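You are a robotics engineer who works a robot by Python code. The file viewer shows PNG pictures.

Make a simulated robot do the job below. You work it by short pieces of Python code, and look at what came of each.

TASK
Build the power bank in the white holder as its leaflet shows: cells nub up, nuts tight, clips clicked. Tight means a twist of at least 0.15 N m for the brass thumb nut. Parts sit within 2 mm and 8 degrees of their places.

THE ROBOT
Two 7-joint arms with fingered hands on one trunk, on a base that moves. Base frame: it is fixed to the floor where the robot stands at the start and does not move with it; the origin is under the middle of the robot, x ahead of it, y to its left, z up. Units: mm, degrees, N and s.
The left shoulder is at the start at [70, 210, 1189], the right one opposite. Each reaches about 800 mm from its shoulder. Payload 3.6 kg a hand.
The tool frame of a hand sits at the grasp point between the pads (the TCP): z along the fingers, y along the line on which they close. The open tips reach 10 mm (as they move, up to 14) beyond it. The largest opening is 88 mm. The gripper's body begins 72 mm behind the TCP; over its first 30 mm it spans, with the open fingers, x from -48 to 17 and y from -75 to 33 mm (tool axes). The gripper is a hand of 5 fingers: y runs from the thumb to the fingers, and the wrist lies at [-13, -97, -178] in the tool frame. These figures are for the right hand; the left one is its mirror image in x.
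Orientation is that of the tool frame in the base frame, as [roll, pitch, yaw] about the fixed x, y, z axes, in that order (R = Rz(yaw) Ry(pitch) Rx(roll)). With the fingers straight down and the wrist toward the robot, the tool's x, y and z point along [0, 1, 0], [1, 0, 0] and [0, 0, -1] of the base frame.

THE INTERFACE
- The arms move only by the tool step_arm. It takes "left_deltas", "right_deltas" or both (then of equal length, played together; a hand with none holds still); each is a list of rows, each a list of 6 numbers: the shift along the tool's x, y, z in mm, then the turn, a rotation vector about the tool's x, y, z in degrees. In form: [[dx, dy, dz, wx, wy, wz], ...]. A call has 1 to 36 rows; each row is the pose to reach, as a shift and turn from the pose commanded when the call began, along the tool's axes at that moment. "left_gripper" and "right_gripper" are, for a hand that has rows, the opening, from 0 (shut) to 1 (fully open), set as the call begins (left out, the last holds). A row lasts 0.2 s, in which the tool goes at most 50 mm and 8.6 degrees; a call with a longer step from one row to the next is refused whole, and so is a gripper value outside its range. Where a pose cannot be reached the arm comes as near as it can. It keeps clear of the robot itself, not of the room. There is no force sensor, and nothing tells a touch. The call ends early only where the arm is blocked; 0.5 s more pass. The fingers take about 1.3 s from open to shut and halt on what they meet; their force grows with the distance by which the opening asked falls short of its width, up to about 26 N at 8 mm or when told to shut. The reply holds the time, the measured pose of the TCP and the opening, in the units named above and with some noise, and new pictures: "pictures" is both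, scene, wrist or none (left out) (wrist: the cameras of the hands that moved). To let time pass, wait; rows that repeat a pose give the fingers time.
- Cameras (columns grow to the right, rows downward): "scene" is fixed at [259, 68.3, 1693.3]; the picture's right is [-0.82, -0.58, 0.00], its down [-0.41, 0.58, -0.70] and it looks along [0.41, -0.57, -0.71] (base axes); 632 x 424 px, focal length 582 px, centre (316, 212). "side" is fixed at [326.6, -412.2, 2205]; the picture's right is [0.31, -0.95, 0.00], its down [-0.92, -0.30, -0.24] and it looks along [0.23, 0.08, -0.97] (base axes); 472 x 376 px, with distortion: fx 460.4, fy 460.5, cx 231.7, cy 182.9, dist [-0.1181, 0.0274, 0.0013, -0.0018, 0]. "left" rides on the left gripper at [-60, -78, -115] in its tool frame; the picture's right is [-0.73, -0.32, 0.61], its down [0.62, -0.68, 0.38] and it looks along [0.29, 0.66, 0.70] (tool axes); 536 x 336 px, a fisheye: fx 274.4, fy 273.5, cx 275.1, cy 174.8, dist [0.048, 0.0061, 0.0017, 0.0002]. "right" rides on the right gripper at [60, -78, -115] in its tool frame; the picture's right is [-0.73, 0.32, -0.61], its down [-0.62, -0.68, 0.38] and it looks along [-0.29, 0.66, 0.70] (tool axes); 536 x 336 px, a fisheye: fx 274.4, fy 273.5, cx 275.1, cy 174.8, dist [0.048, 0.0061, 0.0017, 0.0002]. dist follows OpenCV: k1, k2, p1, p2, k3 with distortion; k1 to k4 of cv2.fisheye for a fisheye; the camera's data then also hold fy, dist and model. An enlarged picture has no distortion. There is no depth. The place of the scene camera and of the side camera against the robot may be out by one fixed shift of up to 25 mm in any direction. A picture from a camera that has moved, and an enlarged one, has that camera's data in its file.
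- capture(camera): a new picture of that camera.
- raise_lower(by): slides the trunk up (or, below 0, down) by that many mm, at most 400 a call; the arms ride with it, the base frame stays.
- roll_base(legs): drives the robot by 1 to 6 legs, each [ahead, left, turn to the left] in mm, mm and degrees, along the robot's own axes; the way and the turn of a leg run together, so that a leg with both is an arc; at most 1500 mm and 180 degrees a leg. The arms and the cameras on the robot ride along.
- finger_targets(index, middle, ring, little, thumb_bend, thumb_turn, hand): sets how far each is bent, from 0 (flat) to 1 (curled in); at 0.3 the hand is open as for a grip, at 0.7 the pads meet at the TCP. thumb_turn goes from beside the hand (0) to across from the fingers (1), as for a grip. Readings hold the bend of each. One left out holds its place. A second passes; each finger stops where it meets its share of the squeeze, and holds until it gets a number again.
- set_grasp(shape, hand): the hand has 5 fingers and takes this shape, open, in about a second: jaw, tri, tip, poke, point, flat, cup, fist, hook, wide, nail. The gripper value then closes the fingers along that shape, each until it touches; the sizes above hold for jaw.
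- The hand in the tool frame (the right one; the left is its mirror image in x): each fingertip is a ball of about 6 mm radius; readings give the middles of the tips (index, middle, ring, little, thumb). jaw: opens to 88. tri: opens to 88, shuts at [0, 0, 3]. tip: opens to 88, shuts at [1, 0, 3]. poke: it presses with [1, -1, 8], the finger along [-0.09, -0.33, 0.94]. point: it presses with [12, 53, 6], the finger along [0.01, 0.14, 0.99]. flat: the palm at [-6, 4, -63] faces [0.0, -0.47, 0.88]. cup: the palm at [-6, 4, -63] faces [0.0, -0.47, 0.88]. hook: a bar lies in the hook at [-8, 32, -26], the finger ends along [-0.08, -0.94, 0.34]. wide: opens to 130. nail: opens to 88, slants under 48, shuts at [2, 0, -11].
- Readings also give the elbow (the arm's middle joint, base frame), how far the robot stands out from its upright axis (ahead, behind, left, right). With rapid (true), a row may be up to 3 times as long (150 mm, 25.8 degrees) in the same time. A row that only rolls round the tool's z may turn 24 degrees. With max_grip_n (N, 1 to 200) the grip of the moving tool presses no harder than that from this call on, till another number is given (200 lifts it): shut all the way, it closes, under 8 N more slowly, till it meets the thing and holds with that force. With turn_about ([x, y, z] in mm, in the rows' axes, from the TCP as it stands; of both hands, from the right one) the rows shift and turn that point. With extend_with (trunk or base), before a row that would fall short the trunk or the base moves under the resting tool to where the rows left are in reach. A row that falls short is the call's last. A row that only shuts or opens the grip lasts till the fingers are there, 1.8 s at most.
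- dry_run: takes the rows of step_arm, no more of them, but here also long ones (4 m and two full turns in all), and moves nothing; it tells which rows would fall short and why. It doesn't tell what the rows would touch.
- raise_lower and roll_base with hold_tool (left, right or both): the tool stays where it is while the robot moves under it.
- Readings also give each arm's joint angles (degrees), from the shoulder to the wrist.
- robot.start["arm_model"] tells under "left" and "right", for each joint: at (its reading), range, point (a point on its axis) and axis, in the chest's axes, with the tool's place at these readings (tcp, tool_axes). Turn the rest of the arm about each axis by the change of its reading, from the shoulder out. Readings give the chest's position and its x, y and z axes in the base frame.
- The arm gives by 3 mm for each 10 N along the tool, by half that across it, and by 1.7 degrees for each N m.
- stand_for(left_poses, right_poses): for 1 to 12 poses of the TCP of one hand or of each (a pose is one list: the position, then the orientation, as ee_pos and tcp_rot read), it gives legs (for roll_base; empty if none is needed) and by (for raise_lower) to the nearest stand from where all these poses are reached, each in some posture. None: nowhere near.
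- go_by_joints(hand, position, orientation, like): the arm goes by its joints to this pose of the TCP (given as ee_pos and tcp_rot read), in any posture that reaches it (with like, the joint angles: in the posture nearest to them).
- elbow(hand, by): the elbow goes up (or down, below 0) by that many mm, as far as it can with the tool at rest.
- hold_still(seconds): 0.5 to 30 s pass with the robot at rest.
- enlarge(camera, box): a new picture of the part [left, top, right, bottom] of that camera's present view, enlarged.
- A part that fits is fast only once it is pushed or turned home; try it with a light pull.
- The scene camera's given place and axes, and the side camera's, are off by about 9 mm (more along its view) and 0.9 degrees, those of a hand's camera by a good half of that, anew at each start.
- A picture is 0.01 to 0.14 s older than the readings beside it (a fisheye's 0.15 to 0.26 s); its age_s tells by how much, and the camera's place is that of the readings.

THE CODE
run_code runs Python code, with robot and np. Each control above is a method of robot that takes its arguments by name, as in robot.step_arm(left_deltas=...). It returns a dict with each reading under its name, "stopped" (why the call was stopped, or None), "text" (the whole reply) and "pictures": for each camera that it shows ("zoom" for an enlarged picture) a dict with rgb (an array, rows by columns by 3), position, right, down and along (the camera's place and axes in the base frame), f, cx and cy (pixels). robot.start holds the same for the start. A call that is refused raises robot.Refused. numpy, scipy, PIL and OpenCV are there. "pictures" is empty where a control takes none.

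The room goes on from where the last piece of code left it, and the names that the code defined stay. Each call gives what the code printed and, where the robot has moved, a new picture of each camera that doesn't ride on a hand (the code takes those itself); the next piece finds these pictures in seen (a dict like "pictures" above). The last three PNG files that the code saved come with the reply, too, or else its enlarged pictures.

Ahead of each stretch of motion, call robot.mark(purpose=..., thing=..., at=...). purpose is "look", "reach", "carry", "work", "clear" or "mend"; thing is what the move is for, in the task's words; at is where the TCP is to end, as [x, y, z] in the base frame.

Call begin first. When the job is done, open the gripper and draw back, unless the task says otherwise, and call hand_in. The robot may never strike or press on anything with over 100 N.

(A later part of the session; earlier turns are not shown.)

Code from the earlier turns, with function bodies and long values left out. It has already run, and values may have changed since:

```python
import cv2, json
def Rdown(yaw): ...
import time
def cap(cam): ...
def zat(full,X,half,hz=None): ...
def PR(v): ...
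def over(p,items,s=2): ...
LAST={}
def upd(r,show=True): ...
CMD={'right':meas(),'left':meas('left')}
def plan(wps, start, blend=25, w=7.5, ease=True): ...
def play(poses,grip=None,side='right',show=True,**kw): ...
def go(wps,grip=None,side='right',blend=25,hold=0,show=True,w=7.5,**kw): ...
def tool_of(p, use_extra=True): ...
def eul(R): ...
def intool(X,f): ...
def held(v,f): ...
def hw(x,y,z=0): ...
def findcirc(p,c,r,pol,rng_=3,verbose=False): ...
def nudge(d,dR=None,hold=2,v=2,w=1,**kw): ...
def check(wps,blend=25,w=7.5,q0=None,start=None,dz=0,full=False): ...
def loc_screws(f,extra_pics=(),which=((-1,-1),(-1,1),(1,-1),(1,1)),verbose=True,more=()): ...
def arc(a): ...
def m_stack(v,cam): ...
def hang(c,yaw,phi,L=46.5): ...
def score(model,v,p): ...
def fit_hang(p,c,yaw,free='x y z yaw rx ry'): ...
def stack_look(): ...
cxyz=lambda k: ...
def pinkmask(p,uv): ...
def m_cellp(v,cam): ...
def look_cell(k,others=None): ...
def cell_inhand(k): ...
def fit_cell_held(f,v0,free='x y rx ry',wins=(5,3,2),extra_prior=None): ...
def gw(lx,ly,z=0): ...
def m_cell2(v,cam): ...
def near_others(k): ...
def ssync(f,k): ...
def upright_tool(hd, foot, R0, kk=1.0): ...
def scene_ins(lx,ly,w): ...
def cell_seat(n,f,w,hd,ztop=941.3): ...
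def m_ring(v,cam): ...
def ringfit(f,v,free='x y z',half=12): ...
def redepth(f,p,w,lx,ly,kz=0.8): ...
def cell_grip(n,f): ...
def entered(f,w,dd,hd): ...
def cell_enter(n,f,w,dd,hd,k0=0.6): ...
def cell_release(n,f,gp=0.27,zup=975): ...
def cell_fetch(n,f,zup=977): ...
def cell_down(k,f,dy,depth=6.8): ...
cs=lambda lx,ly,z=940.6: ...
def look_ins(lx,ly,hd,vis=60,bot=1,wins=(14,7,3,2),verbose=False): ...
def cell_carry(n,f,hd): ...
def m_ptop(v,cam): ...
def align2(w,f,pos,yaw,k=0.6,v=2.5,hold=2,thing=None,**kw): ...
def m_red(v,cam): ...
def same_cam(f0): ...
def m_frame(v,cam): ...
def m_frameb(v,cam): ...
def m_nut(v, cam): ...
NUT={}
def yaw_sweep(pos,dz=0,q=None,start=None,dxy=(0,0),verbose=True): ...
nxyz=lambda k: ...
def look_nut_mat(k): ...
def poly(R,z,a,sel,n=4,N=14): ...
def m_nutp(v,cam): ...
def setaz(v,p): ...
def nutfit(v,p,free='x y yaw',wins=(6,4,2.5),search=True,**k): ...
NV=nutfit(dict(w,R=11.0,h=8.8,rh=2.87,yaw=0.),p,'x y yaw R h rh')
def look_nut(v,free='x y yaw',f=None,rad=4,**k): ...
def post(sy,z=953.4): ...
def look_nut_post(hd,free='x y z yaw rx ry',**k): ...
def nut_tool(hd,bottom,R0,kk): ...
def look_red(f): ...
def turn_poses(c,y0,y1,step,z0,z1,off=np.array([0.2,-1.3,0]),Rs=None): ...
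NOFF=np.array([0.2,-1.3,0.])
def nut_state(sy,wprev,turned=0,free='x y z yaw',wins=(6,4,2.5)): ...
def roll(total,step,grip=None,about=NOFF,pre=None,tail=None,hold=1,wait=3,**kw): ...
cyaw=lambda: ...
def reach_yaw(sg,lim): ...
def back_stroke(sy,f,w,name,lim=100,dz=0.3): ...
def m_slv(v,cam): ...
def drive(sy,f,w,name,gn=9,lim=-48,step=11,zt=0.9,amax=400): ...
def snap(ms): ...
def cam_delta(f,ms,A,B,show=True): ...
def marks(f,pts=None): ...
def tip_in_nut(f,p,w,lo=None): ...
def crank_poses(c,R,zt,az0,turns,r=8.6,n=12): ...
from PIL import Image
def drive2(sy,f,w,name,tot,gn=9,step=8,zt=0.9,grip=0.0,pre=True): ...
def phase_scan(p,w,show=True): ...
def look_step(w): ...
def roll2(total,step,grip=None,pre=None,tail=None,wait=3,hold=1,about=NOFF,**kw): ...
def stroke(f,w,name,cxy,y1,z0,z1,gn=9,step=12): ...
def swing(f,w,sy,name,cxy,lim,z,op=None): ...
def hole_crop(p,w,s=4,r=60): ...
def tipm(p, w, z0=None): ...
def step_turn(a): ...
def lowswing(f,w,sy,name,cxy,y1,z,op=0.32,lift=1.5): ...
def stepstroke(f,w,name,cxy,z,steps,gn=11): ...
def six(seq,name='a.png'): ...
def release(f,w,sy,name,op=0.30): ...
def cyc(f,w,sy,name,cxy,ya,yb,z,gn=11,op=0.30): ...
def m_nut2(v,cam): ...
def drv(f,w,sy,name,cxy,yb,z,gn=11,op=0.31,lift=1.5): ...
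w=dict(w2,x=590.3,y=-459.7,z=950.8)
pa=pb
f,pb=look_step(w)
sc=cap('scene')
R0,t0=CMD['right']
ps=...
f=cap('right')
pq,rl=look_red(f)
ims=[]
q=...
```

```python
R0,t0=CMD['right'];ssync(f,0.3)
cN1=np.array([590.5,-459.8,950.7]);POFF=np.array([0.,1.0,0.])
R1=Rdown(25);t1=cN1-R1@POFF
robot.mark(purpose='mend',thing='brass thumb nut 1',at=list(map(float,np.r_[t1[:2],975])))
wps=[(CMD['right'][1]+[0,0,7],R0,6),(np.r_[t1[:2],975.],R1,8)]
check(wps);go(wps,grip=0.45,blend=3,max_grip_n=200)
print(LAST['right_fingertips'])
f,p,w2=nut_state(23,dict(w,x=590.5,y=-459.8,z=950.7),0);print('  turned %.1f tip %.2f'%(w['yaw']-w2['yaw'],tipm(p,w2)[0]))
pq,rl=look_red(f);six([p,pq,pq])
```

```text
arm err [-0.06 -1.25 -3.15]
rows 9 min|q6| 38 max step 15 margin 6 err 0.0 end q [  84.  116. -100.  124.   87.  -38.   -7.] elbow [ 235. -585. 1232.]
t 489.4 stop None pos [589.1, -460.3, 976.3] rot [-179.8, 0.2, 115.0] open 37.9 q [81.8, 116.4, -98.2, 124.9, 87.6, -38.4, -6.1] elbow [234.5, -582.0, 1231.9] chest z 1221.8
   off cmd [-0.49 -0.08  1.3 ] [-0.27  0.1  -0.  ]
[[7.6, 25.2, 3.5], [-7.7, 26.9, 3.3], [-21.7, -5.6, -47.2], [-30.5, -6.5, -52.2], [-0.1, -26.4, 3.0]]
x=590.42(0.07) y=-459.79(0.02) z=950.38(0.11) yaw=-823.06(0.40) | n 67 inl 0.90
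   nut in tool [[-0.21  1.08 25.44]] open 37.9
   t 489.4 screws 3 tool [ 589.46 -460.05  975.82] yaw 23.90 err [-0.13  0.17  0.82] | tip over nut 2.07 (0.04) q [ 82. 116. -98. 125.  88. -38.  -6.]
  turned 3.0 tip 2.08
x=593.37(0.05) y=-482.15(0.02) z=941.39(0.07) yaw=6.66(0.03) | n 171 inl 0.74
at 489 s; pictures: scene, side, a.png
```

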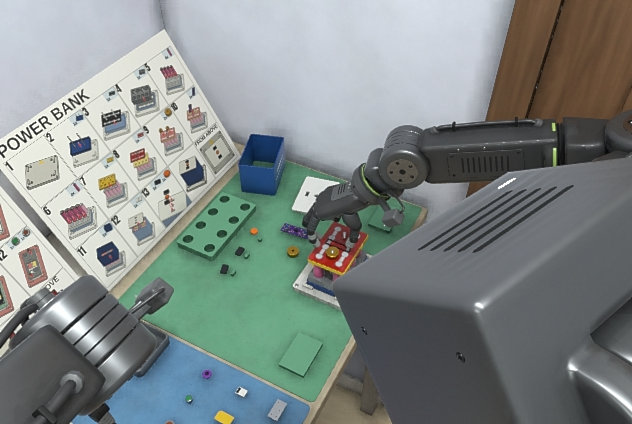

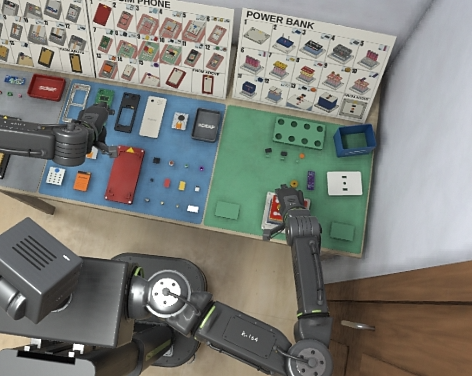

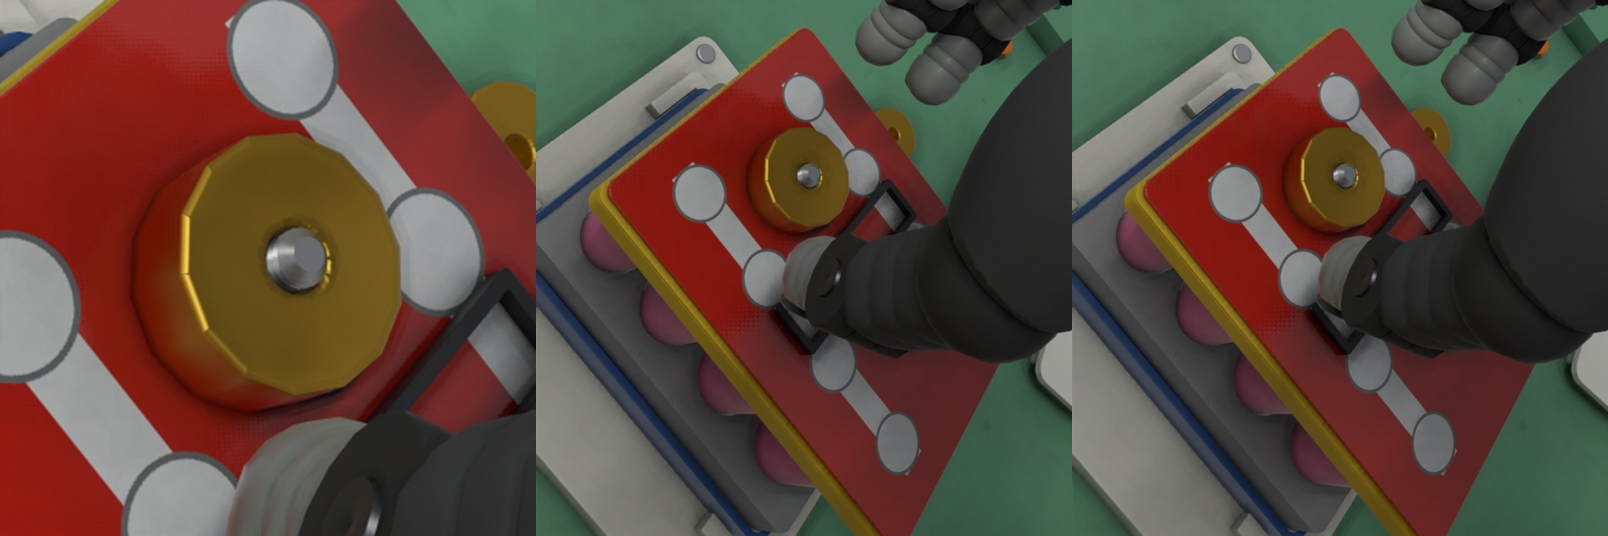

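```python
w=dict(w2);ssync(f,0.4);R1=Rdown(25);t1=np.array([590.4,-459.8,0])-R1@POFF
robot.mark(purpose='work',thing='brass thumb nut 1',at=list(map(float,np.r_[t1[:2],961.5])))
go([(np.r_[t1[:2],961.5],R1,3.5)],grip=0.115,hold=2)
f,p=look_step(w);print(intool([w['x'],w['y'],w['z']],f).round(2))
Image.fromarray(over(p,[(m_nutp,setaz(w,p))])).save('a.png')
```

```text
arm err [-0.13  0.17  0.82]
t 491.0 stop None pos [589.7, -459.8, 962.0] rot [-179.8, 0.4, 115.3] open 9.3 q [80.8, 115.5, -100.5, 124.3, 85.6, -35.5, -5.8] elbow [239.9, -584.8, 1236.1] chest z 1221.8
   off cmd [0.21 0.42 0.5 ] [-0.45  0.01  0.3 ]
cmd yaw 25.00 cam yaw 25.45 lag 0.45 err [ 0.22  0.4  -0.06] open 9.3 [[8.2, 10.6, 3.2], [-7.3, 11.3, 3.3]] [0.6, -12.1, 3.2]
[[-0.2   0.71 11.06]]
at 491 s; pictures: scene, side, a.png
```

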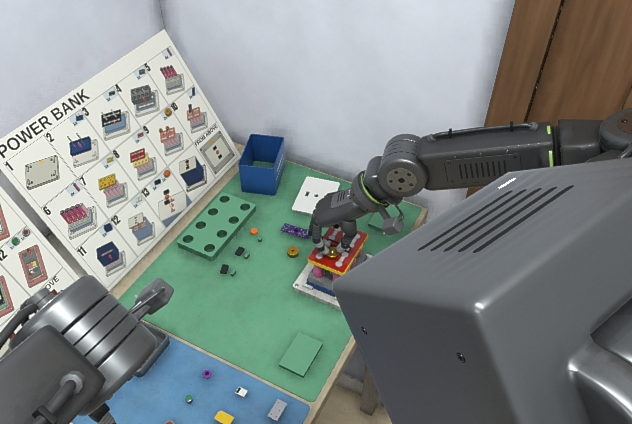

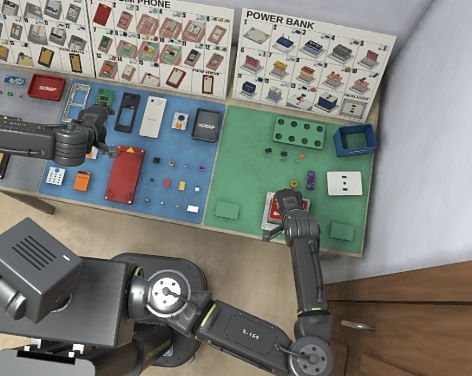

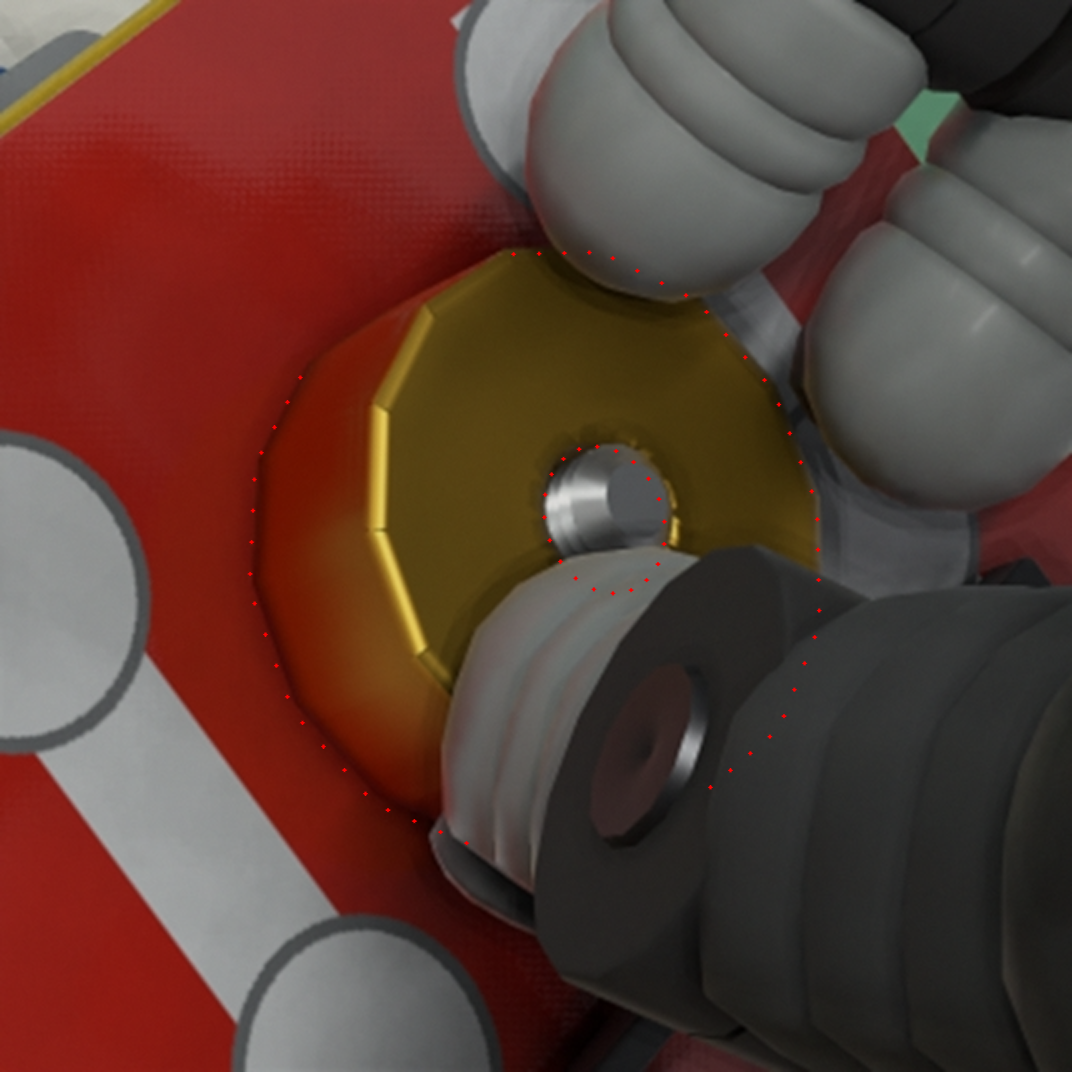

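```python
R0,t0=CMD['right'];pa=p
robot.mark(purpose='work',thing='brass thumb nut 1',at=list(map(float,np.r_[t0[:2],950.5])))
go([(np.r_[t0[:2],950.5],R0,2.8)],grip=0.07,hold=1)
f,pb=look_step(w);print(intool([w['x'],w['y'],w['z']],f).round(2))
ok=(tool_of(f)[1]-CMD['right'][1])[2]>3
if ok:
    roll2(20,7,wait=0,hold=3,about=POFF)
    f,pc=look_step(w);pq,rl=look_red(f);print(LAST['time'])
else: pc=pb
six([pa,pb,pc])
```

```text
t 492.7 stop None pos [590.8, -460.3, 958.3] rot [179.6, 0.5, 115.5] open 7.7 q [80.5, 114.9, -101.2, 123.5, 85.8, -34.0, -6.5] elbow [240.6, -583.5, 1232.0] chest z 1221.4
   off cmd [ 1.31 -0.08  7.8 ] [-0.28 -0.58  0.5 ]
cmd yaw 25.00 cam yaw 25.50 lag 0.50 err [1.31 0.84 7.73] open 7.7 [[6.9, 8.9, 3.2], [-7.2, 8.6, 1.7]] [0.1, -9.7, 1.7]
[[-0.13 -0.56  7.85]]
cmd yaw 5.00 cam yaw 5.71 lag 0.71 err [0.48 1.55 7.38] open 8.7 [[6.9, 8.9, 3.2], [-7.9, 3.1, -0.1]] [0.3, -9.3, 0.4]
x=593.28(0.04) y=-482.24(0.04) z=941.53(0.07) yaw=6.63(0.04) | n 167 inl 0.71
494.8
at 495 s; pictures: scene, side, a.png
```

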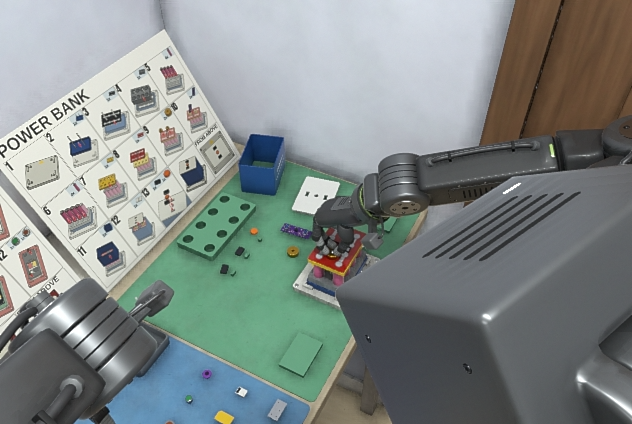

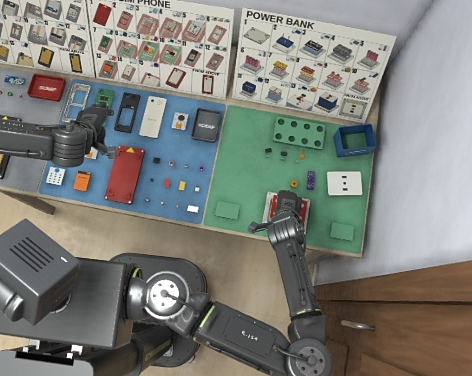

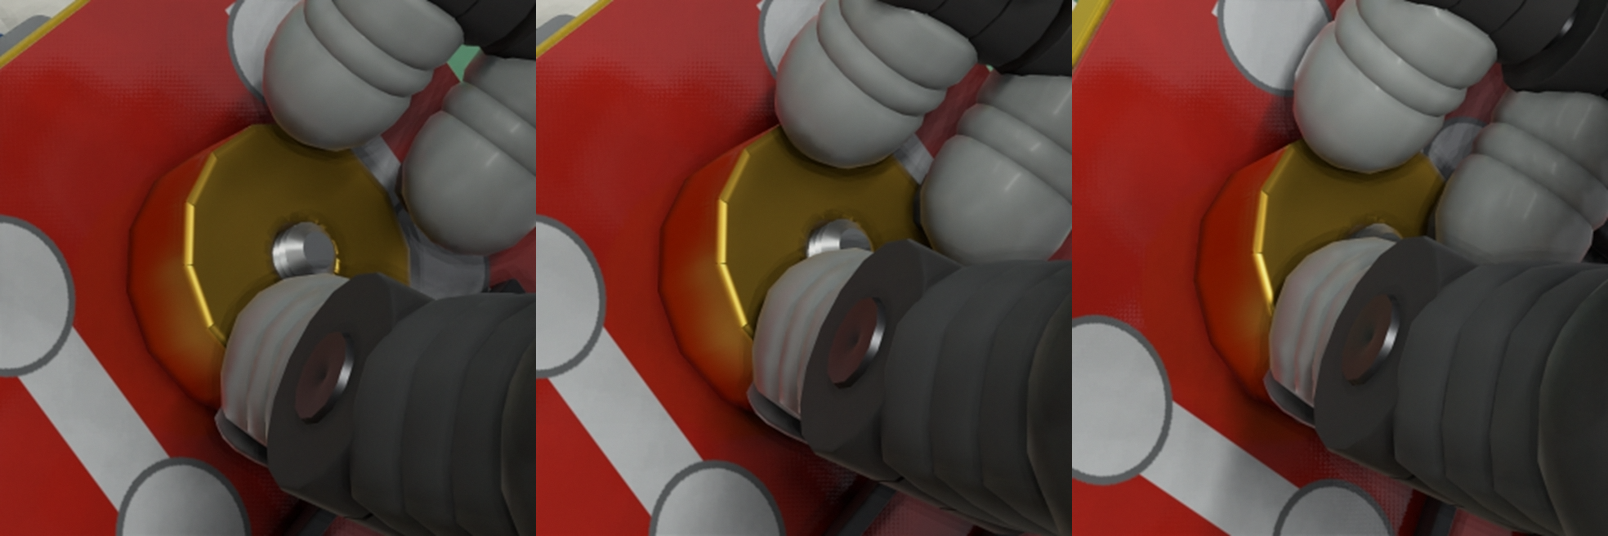

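```python
f=cap('right');loc_screws(f,verbose=False);ms=marks(f);A=snap(ms);R0,t0=CMD['right']
robot.mark(purpose='clear',thing='brass thumb nut 1',at=list(map(float,np.r_[t0[:2],961.])))
go([(np.r_[t0[:2],961.],R0,4)],hold=3)
B=snap(ms);e=cam_delta(f,ms,A,B)
f,p=look_step(w);f,p,w2=nut_state(23,w,0);print('  turned %.1f'%(w['yaw']-w2['yaw']))
Image.fromarray(p['rgb']).save('a.png')
```

```text
t 496.7 stop None pos [588.0, -459.1, 961.5] rot [179.8, 0.3, 95.3] open 7.5 q [85.7, 116.4, -105.3, 131.1, 57.5, -41.4, 34.3] elbow [230.8, -584.6, 1225.4] chest z 1223.3
   off cmd [-1.4   0.79  0.5 ] [-0.28 -0.23  0.3 ]
marks 11 turn deg [ 0.21  0.69 -0.43] +- 0.006 shift [-0.62 -1.56  3.14] rms 2.4 => twist 0.252 N m
cmd yaw 5.00 cam yaw 5.27 lag 0.27 err [-0.22  0.2   0.08] open 7.5 [[6.9, 8.9, 3.2], [-7.0, 8.5, 3.1]] [0.3, -10.7, 1.8]
x=590.32(0.10) y=-459.75(0.06) z=950.66(0.16) yaw=-823.39(0.49) | n 40 inl 0.68
   nut in tool [[-0.16  1.12 10.43]] open 7.5
   t 496.7 screws 3 tool [ 589.18 -459.68  961.08] yaw 5.27 err [-0.22  0.2   0.08] | tip over nut 2.03 (0.05) q [  86.  116. -105.  131.   58.  -41.   34.]
  turned 0.3
at 497 s; pictures: scene, side, a.png
```

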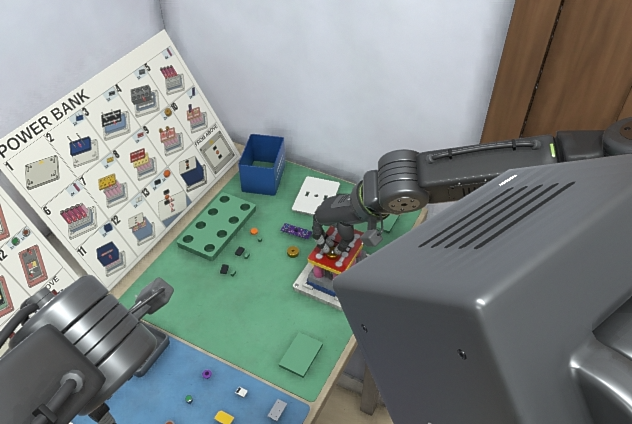

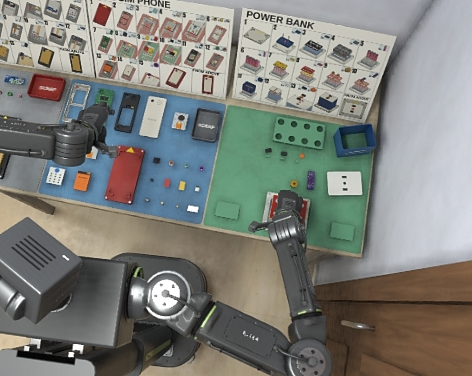

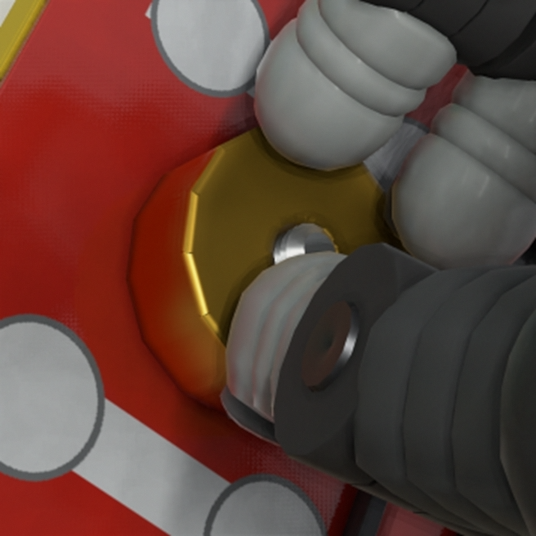

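```python
print(NUT)
N1=dict(w2)
q=zat(f,[688.5,-479.9,868],45,8)
sc=cap('scene');q=zat(sc,[700,-500,868],70,8);Image.fromarray(q['rgb']).save('a.png')
```

```text
{'n1': {'x': np.float64(679.360044848657), 'y': np.float64(-382.0403302422685), 'z': 870.35, 'rh': 2.85, 'rt': 10.75, 'rb': 10.7, 'h': 8}, 'n2': {'x': np.float64(688.5699296794544), 'y': np.float64(-480.1433998608637), 'z': 870.35, 'rh': 2.85, 'rt': 10.75, 'rb': 10.7, 'h': 8}}
at 497 s; pictures: a.png
```

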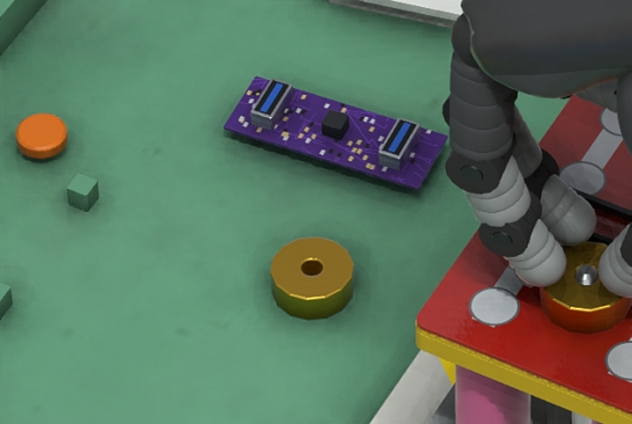

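```python
print(LAST['time'],CMD['right'][1],cyaw(),LAST['right_joint angles'],LAST['right_shape'],LAST['right_opening'])
n2=nxyz('n2');R0,t0=CMD['right']
for yw in(75,85):
    R1=Rdown(yw);t1=n2-R1@NOFF
    wps=[(t0+[3,0,22],R0,12),(np.r_[t1[:2]+[-25,0],985],Rdown(yw-15),28),(np.r_[t1[:2],950],R1,28),(np.r_[t1[:2],886],R1,22)]
    Q=check(wps,blend=20)
    P2=post(-23)-R1@NOFF
    wp2=[(np.r_[t1[:2],975],R1,25),(np.r_[P2[:2],975],R1,25)]
    Q2=check(wp2,q0=Q[-1],start=(R1,wps[-1][0]))
print(post(-23),post(23))
```

```text
496.7 [ 589.4  -459.89  961.  ] 5.0 [85.7, 116.4, -105.3, 131.1, 57.5, -41.4, 34.3] tri 7.5
rows 15 min|q6| 40 max step 15 margin 13 err 0.0 end q [  80.   80. -110.   72.  141.  -58.  -96.] elbow [ 418. -556. 1200.]
rows 9 min|q6| 58 max step 4 margin 12 err 0.0 end q [  91.  104. -104.   95.  126.  -69.  -83.] elbow [ 297. -588. 1216.]
rows 17 min|q6| 40 max step 15 margin 11 err 0.0 end q [  79.   77. -109.   67.  141.  -65. -104.] elbow [ 433. -547. 1196.]
rows 9 min|q6| 65 max step 4 margin 6 err 0.0 end q [  92.  101. -104.   92.  127.  -75.  -91.] elbow [ 314. -587. 1216.]
[ 595.35 -505.28  953.4 ] [ 589.75 -459.62  953.4 ]
at 497 s; pictures: none, as the robot has not moved
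```

```python
R1=Rdown(85);t1=n2-R1@NOFF
wps=[(t0+[3,0,22],R0,12),(np.r_[t1[:2]+[-25,0],985],Rdown(70),28),(np.r_[t1[:2],950],R1,28),(np.r_[t1[:2],885],R1,22)]
robot.mark(purpose='reach',thing='brass thumb nut 2',at=list(map(float,np.r_[t1[:2],872.3])))
ps=plan(wps,CMD['right'],20,7.5)
play(ps[:2],show=False) if False else None
play(ps+[ps[-1]],grip=0.40)
f,p,wn=look_nut_mat('n2');print(wn)
six([dict(rgb=over(p,[(m_nut,wn)])),f,f])
```

```text
t 501.2 stop None pos [690.0, -477.6, 886.3] rot [-179.8, 0.3, 175.4] open 35.0 q [78.7, 77.8, -107.6, 68.5, 140.1, -64.7, -103.6] elbow [425.3, -548.9, 1199.1] chest z 1223.9
   off cmd [1.12 1.27 1.3 ] [-0.22 -0.28  0.4 ]
x=688.34(0.01) y=-480.10(0.01) | n 87 inl 0.66
screws 2 nut in tool [[-0.04 -2.23 15.07]]
{'x': 688.3423793249926, 'y': -480.10184097170537, 'z': 870.35, 'rh': 2.85, 'rt': 10.75, 'rb': 10.7, 'h': 8}
at 501 s; pictures: scene, side, a.png
```

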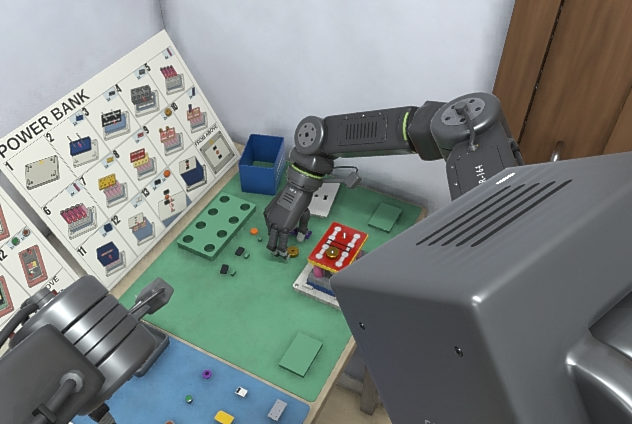

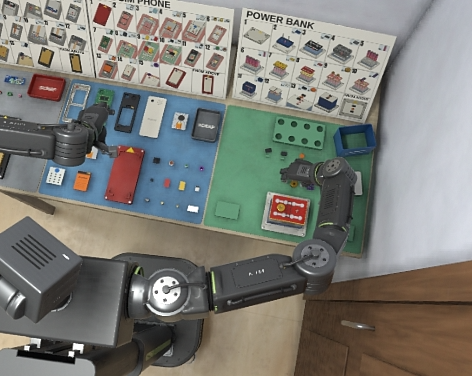

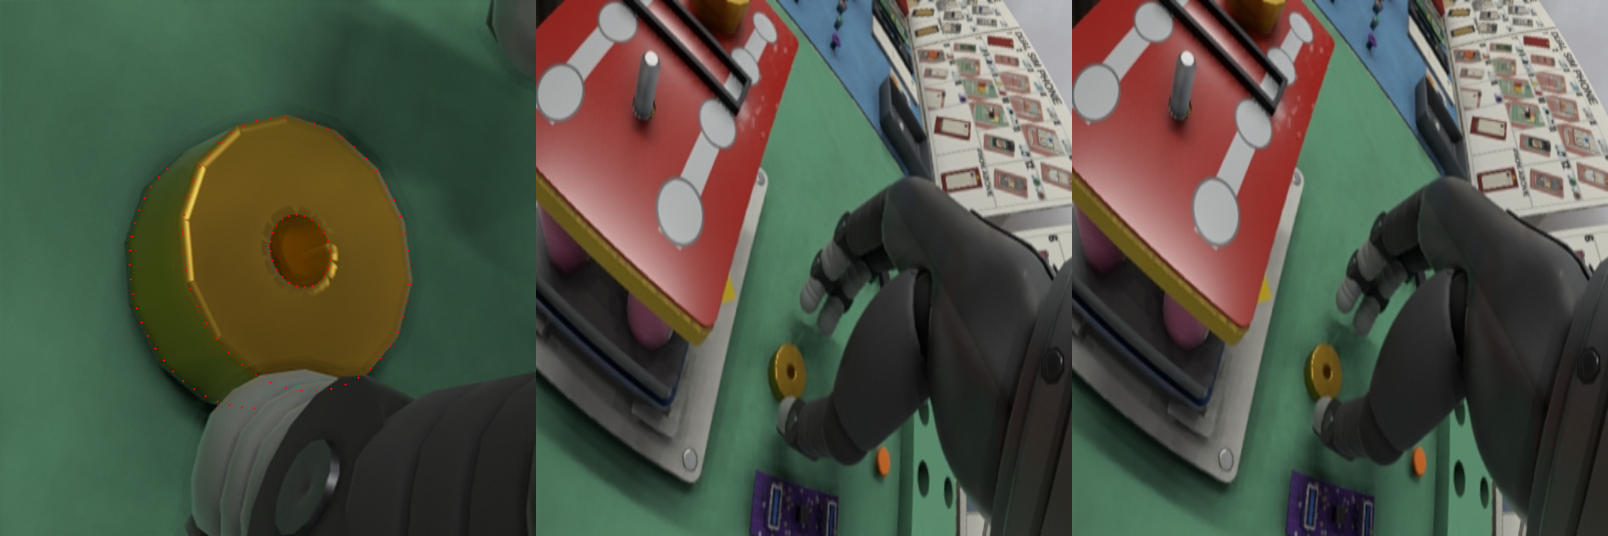

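```python
BP=[]
def keep(f,X,half,hz,L):
    q=zat(f,X,half,hz)
    if q is not None: q['extra']=f['extra'];L.append(q)
keep(f,[717,-526,868],36,8,BP)
ssync(f,0.5);c=np.array([wn['x'],wn['y'],0]);t1=c-R1@NOFF
robot.mark(purpose='reach',thing='brass thumb nut 2',at=list(map(float,np.r_[t1[:2],872.0])))
go([(np.r_[t1[:2],872.0],R1,5)],hold=1)
NUT['n2'].update(x=wn['x'],y=wn['y'])
f,p,wn=look_nut_mat('n2');print(tool_of(f)[1]);keep(f,[717,-526,868],36,8,BP);pa=p
it=intool([wn['x'],wn['y'],wn['z']],f)[0];print(it)
if abs(it[2]-1.7)<1.2 and np.linalg.norm(it[:2]-NOFF[:2])<1.6:
    r=robot.step_arm(right_deltas=[[0,0,0,0,0,0]],right_gripper=0.0,max_grip_n=9);upd(r)
    R0,t0=CMD['right'];robot.mark(purpose='carry',thing='brass thumb nut 2',at=list(map(float,t0+[0,0,20])))
    go([(t0+[0,0,20],R0,7)],hold=1)
    time.sleep(0.3);f=cap('right');loc_screws(f,which=((1,1),(-1,1),(1,-1)),verbose=False);Rt,tt=tool_of(f);c=tt+Rt@(NOFF+[0,0,1.5])
    f,p,wh=look_nut(dict(NV,x=c[0],y=c[1],z=c[2],rx=0,ry=0),'x y z yaw rx ry',f=f);print(LAST['right_fingertips']);keep(f,[717,-526,868],36,8,BP)
six([pa,dict(rgb=over(p,[(m_nutp,wh)])),BP[-1]])
```

```text
arm err [-0.47  1.06  0.41]
t 502.2 stop None pos [689.3, -477.5, 875.0] rot [-179.8, 0.3, 175.4] open 35.0 q [76.5, 76.5, -107.5, 66.7, 141.7, -63.9, -105.6] elbow [431.3, -547.6, 1189.9] chest z 1223.9
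   off cmd [0.65 1.32 3.  ] [-0.22 -0.28  0.4 ]
x=688.02(0.01) y=-480.41(0.01) | n 90 inl 0.64
screws 1 nut in tool [[ 1.05 -1.94  4.14]]
[ 689.2  -478.53  874.49]
[ 1.05 -1.94  4.14]
Traceback (most recent call last):
  File "code213", line 18, in <module>
    six([pa,dict(rgb=over(p,[(m_nutp,wh)])),BP[-1]])
                                     ^^
NameError: name 'wh' is not defined
at 502 s; pictures: scene, side, 2191_zoom.png, 2192_zoom.png, 2193_zoom.png
```

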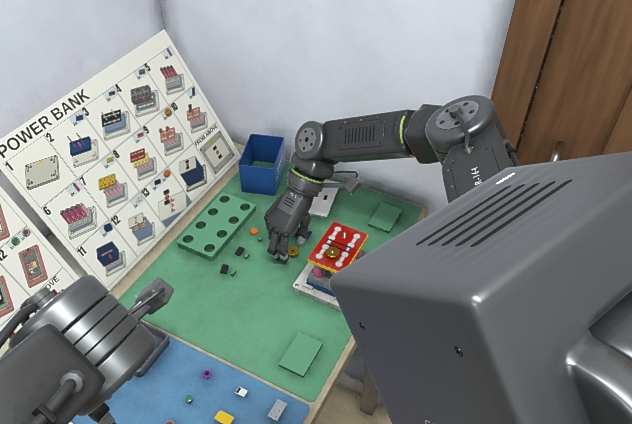

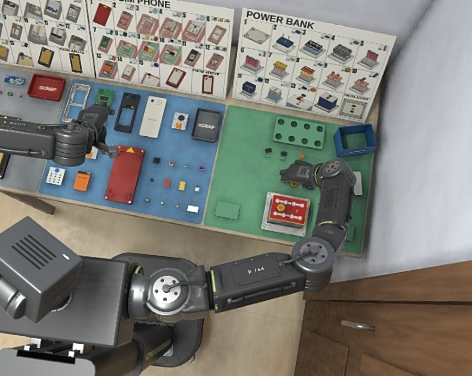

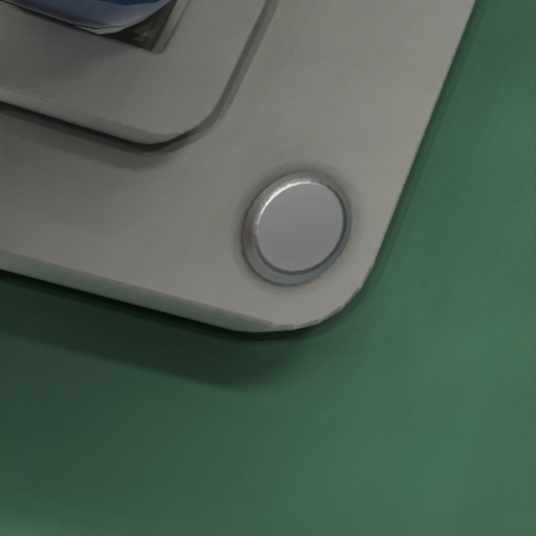

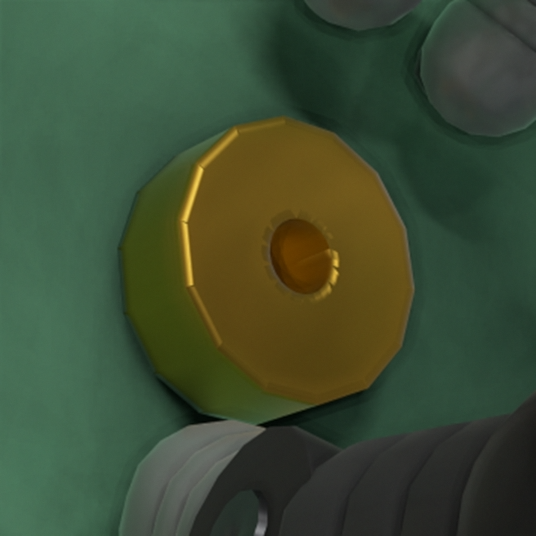

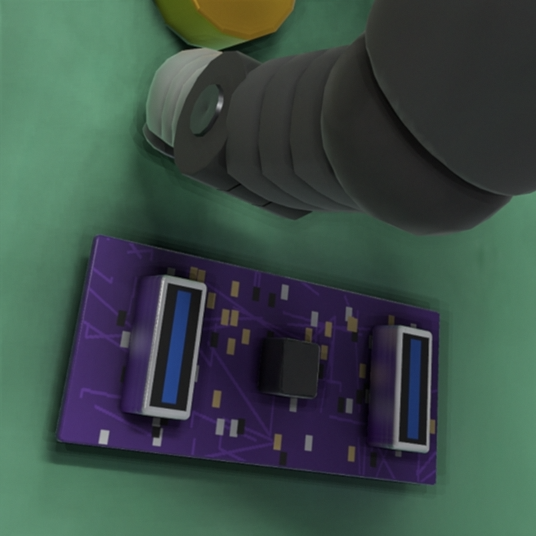

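```python
Rt,tt=tool_of(f);d=(np.array([688.25,-480.2,0])-Rt@NOFF)-tt;d[:2]*=0.8;d[2]=-2.3;print(d)
robot.mark(purpose='reach',thing='brass thumb nut 2',at=list(map(float,CMD['right'][1]+d)))
nudge(d,hold=1)
f,p,wn=look_nut_mat('n2');print(tool_of(f)[1]);pa=p;wh=None
it=intool([wn['x'],wn['y'],wn['z']],f)[0];print(it)
if abs(it[2]-1.7)<1.2 and np.linalg.norm(it[:2]-NOFF[:2])<1.6:
    r=robot.step_arm(right_deltas=[[0,0,0,0,0,0]],right_gripper=0.0,max_grip_n=9);upd(r)
    R0,t0=CMD['right'];robot.mark(purpose='carry',thing='brass thumb nut 2',at=list(map(float,t0+[0,0,22])))
    go([(t0+[0,0,22],R0,7)],hold=1)
    time.sleep(0.3);f=cap('right');loc_screws(f,which=((1,1),(-1,1),(1,-1)),verbose=False);Rt,tt=tool_of(f);c=tt+Rt@(NOFF+[0,0,1.5])
    f,p,wh=look_nut(dict(NV,x=c[0],y=c[1],z=c[2],rx=0,ry=0),'x y z yaw rx ry',f=f);print(LAST['right_fingertips']);keep(f,[717,-526,868],36,8,BP)
    six([pa,dict(rgb=over(p,[(m_nutp,wh)])),BP[-1]])
else: six([pa])
```

```text
[-0.52 -0.31 -2.3 ]
t 503.1 stop None pos [688.8, -478.9, 872.4] rot [-179.8, 0.4, 175.4] open 35.1 q [75.9, 76.2, -107.4, 66.1, 142.1, -63.7, -106.2] elbow [435.8, -542.9, 1194.1] chest z 1224.0
   off cmd [0.66 0.23 2.7 ] [-0.23 -0.38  0.4 ]
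x=688.55(0.02) y=-479.80(0.02) | n 90 inl 0.52
screws 1 nut in tool [[ 0.51 -0.22  1.63]]
[ 689.07 -479.61  871.98]
[ 0.51 -0.22  1.63]
t 503.9 stop None pos [687.2, -478.8, 872.6] rot [-179.7, 0.3, 175.4] open 22.3 q [76.0, 76.3, -107.4, 66.3, 141.9, -63.7, -106.0] elbow [434.8, -545.9, 1190.7] chest z 1224.5
t 505.7 stop None pos [688.3, -479.3, 893.4] rot [180.0, 0.1, 175.3] open 10.5 q [78.4, 78.0, -106.1, 68.3, 139.3, -66.0, -102.8] elbow [427.8, -549.4, 1197.5] chest z 1224.6
   off cmd [ 0.16 -0.17  1.7 ] [-0.01 -0.1   0.3 ]
x=687.05(0.07) y=-480.15(0.09) z=889.84(0.15) yaw=11.09(0.56) rx=-0.88(0.31) ry=1.19(0.21) | n 50 inl 0.88
   nut in tool [[ 1.48 -0.86  2.38]] open 10.5
[[8.3, 11.8, 4.1], [-7.1, 9.5, 4.0], [-20.9, -6.0, -52.4], [-30.1, -6.5, -58.2], [1.0, -16.1, 3.2]]
at 506 s; pictures: scene, side, a.png
```

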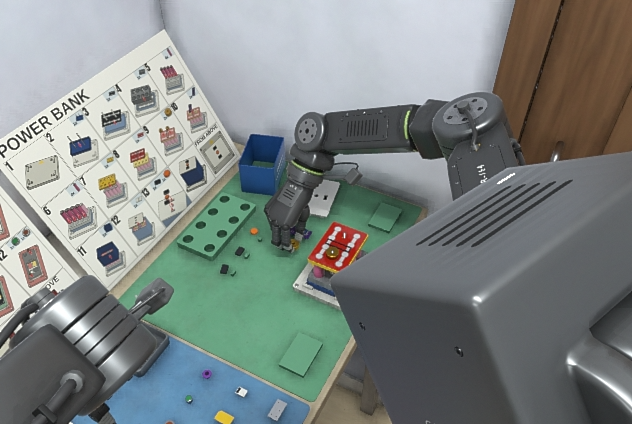

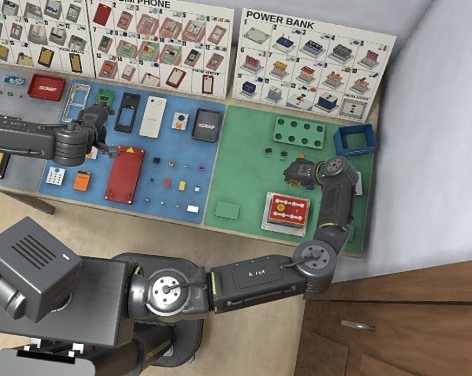

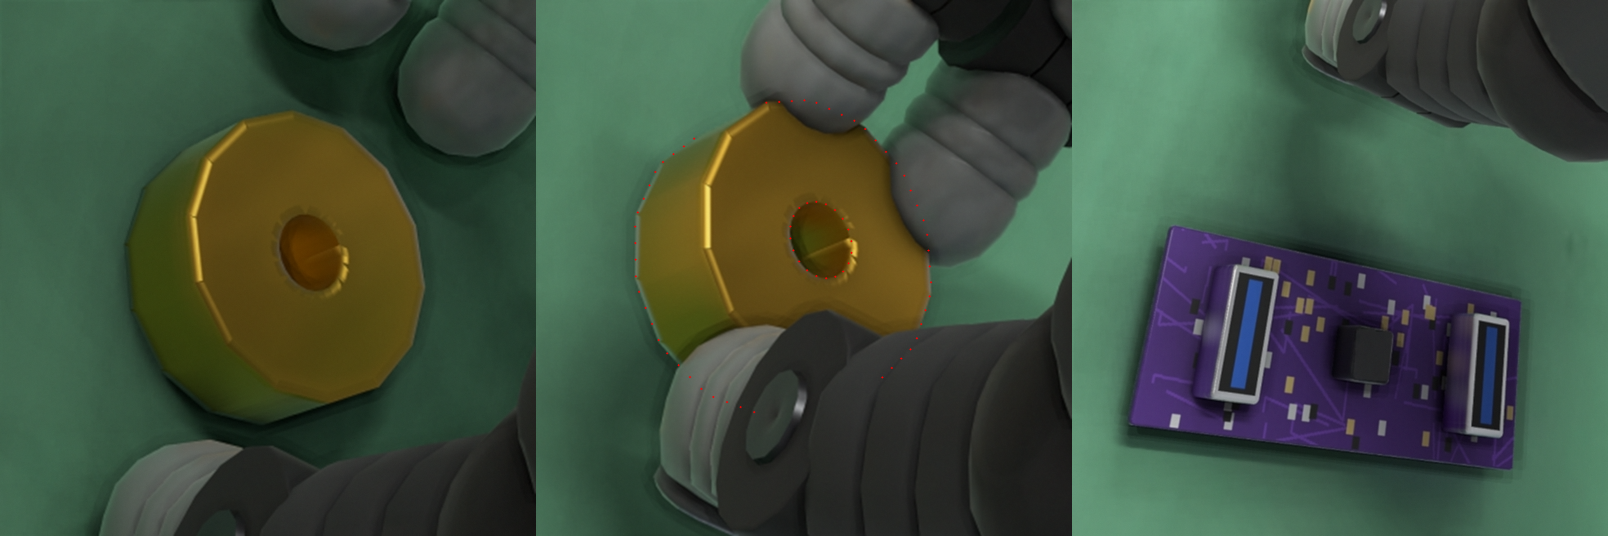

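```python
hd=held(wh,f);print(hd[1]);NV2=dict(NV,yaw=wh['yaw'])
R0,t0=CMD['right'];ssync(f,0.3);R0,t0=CMD['right']
P,Rg=nut_tool(hd,post(-23,953.4+14),Rdown(84),0.8);print(P,eul(Rg))
wps=[(np.r_[t0[:2],975],R0,26),(np.r_[P[:2]+[35,8],P[2]+6],Rg,26),(P,Rg,16)]
check(wps,blend=22)
robot.mark(purpose='carry',thing='brass thumb nut 2',at=list(map(float,np.r_[P[:2],955])))
go(wps,blend=22,hold=2)
f,p,wh=look_nut_post(hd);hd=held(wh,f)
pq,rl=look_red(f)
q=zat(f,post(-23,949),12,7);q['extra']=f['extra']
c=findcirc(q,post(-23),1.42,0,rng_=2.5);print(c)
six([dict(rgb=over(p,[(m_nutp,wh)])),dict(rgb=over(q,[post(-23),post(-23,942.8),[c['x'],c['y'],c['z']]])),pq])
```

```text
[ 1.48 -0.86  2.38]
   arm err [ 0.46 -0.28  0.53]
[ 596.91 -504.58  978.32] [179.1    0.72 173.99]
rows 9 min|q6| 66 max step 5 margin 6 err 0.0 end q [  89.  102. -102.   92.  129.  -74.  -92.] elbow [ 312. -586. 1219.]
t 508.2 stop None pos [598.6, -503.5, 979.0] rot [179.3, 0.7, 174.2] open 11.3 q [92.4, 102.2, -103.6, 92.6, 127.5, -75.4, -91.0] elbow [308.6, -585.7, 1217.3] chest z 1224.6
   off cmd [1.69 1.08 0.68] [-0.2   0.04  0.2 ]
screws 3 tool [ 597.59 -505.21  979.27] [179.24   0.62 174.33] -reading [-1.  -1.7  0.3]
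x=596.27(0.07) y=-505.98(0.07) z=977.16(0.12) yaw=4.94(0.49) rx=0.46(0.25) ry=-1.13(0.22) | n 50 inl 0.88
   nut in tool [[ 1.25 -0.93  2.09]] open 11.3
x=593.05(0.03) y=-482.10(0.05) z=942.20(0.08) yaw=6.57(0.03) | n 179 inl 0.77
{'x': 595.4980870405856, 'y': -505.7692871429996, 'z': np.float64(953.4), 'r': 1.4542757170667173, 'pol': 0, 'q': np.float64(0.6666666666666666)}
at 508 s; pictures: scene, side, a.png
```

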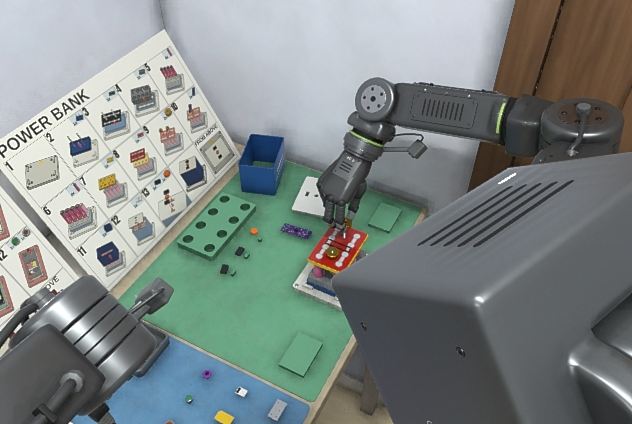

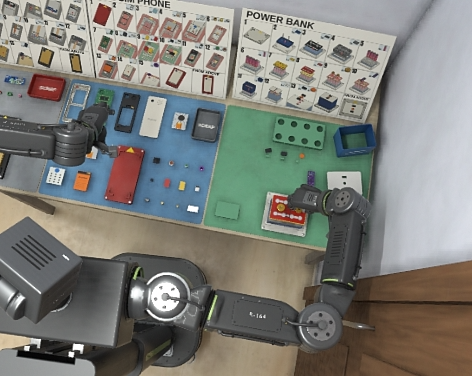

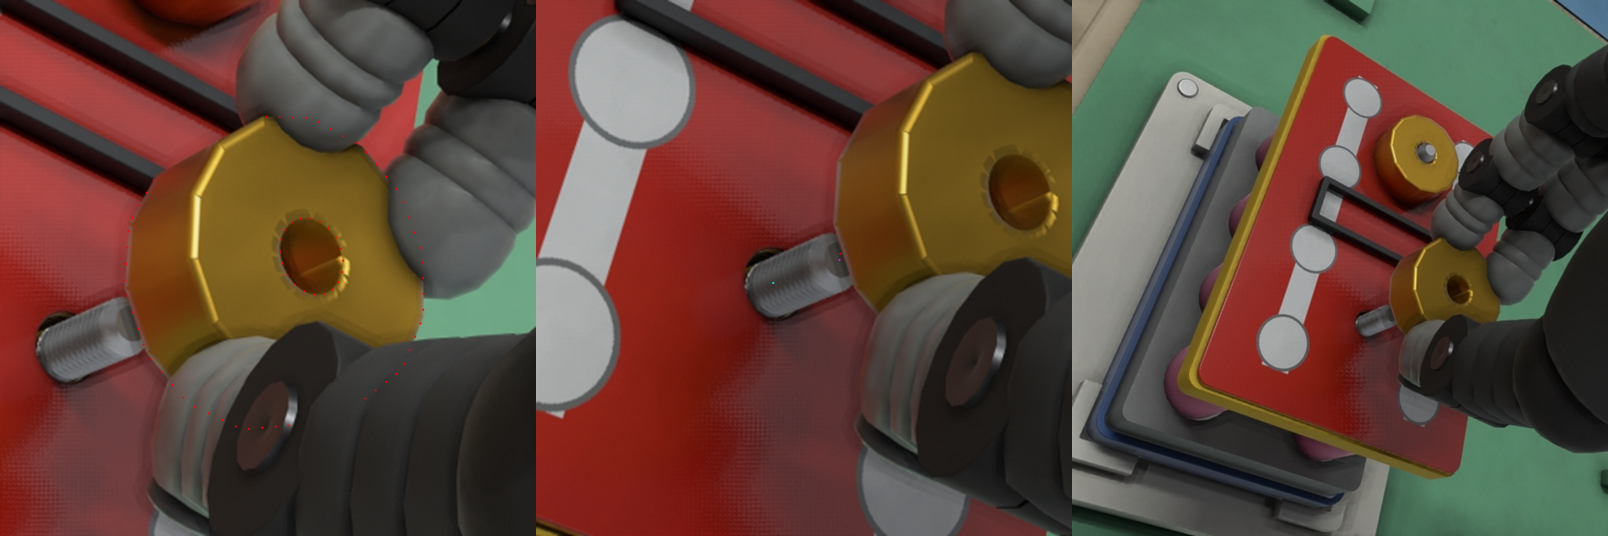

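```python
cP=np.array([595.55,-505.6,953.4])
ssync(f,0.6);P,Rg=nut_tool(hd,cP+[0,0,1.5],Rdown(84),0.8)
robot.mark(purpose='carry',thing='brass thumb nut 2',at=list(map(float,P)))
go([(P,Rg,5)],hold=2,show=False)
f,p,wh=look_nut_post(hd);hd=held(wh,f);R,t=PR(wh);b=t+R@[0,0,-8.5];print('bottom - post',(b-cP).round(2))
six([dict(rgb=over(p,[(m_nutp,wh)]))])
```

```text
arm err [ 0.67 -0.62  0.95]
screws 3 tool [ 597.86 -505.45  965.98] [179.72  -0.26 173.91] -reading [ 1.3 -1.1 -1. ]
x=596.50(0.06) y=-507.05(0.07) z=964.27(0.12) yaw=6.46(0.48) rx=0.93(0.24) ry=0.19(0.23) | n 53 inl 0.85
   nut in tool [[ 1.17 -1.74  1.7 ]] open 11.9
bottom - post [ 0.9  -1.32  2.37]
at 510 s; pictures: scene, side, a.png
```

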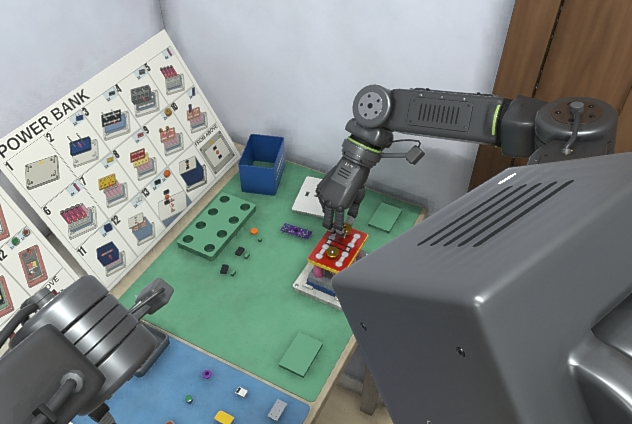

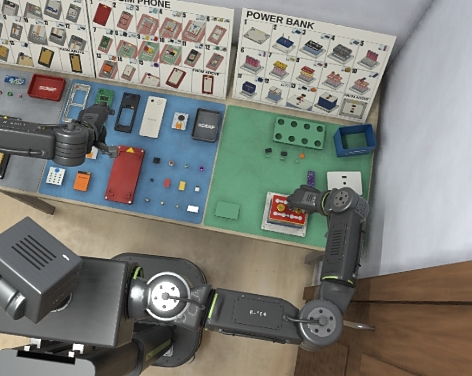

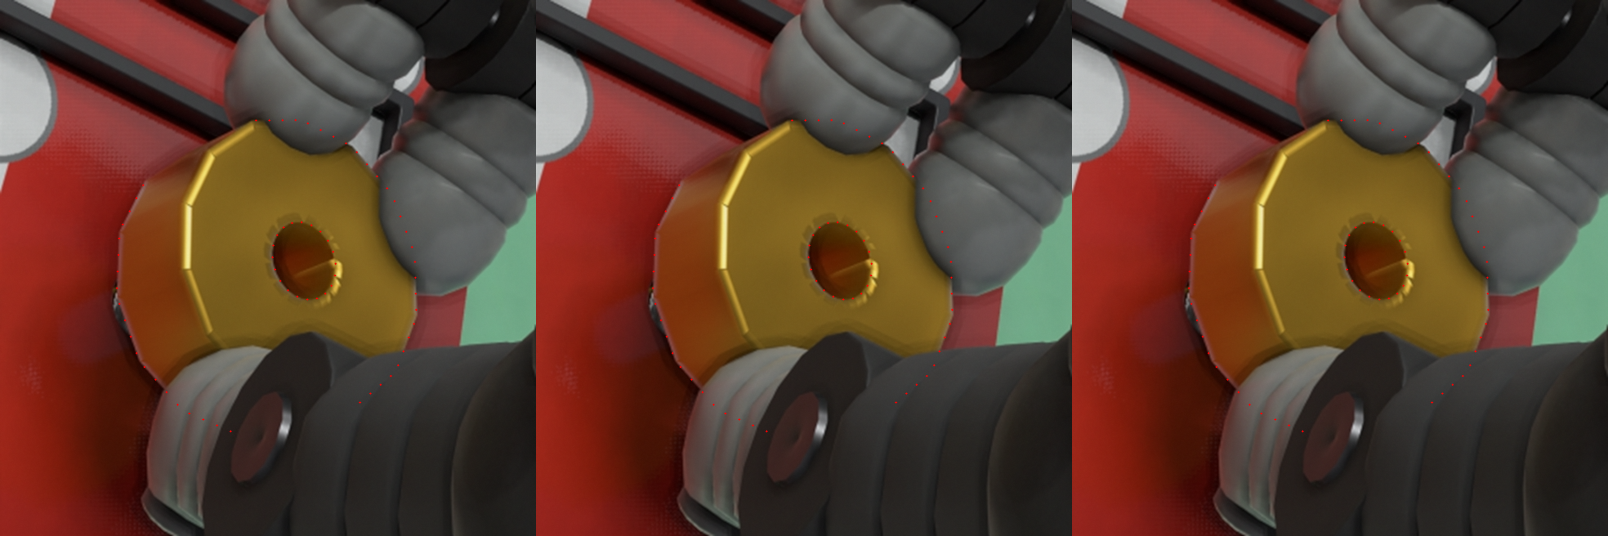

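```python
R0,t0=CMD['right'];d=np.r_[-(b-cP)[:2]*0.85,0]
robot.mark(purpose='carry',thing='brass thumb nut 2',at=list(map(float,t0+d+[0,0,-5.4])))
ps=[(R0,t0+d+[0,0,z]) for z in(-0.6,-1.2,-2.4,-4.0,-5.4,-5.4,-5.4)]
play(ps,show=False)
f,p,wh=look_nut_post(hd);hd2=held(wh,f);R,t=PR(wh);b=t+R@[0,0,-8.5];print('bottom - post',(b-cP).round(2),'in-hand shift',(hd2[1]-hd[1]).round(2),'err',(tool_of(f)[1]-CMD['right'][1]).round(2))
pq,rl=look_red(f)
six([dict(rgb=over(p,[(m_nutp,wh)])),pq,pq])
```

```text
screws 3 tool [ 596.45 -503.56  960.88] [179.74  -0.21 173.97] -reading [ 0.1 -1.2 -2.5]
x=595.17(0.06) y=-505.28(0.07) z=959.27(0.12) yaw=6.82(0.46) rx=0.18(0.27) ry=-2.06(0.21) | n 54 inl 0.80
   nut in tool [[ 1.09 -1.85  1.61]] open 12.0
bottom - post [-0.08  0.38 -2.63] in-hand shift [-0.09 -0.11 -0.09] err [0.33 0.12 0.8 ]
x=592.73(0.03) y=-483.01(0.05) z=943.01(0.07) yaw=6.54(0.04) | n 171 inl 0.63
at 511 s; pictures: scene, side, a.png
```

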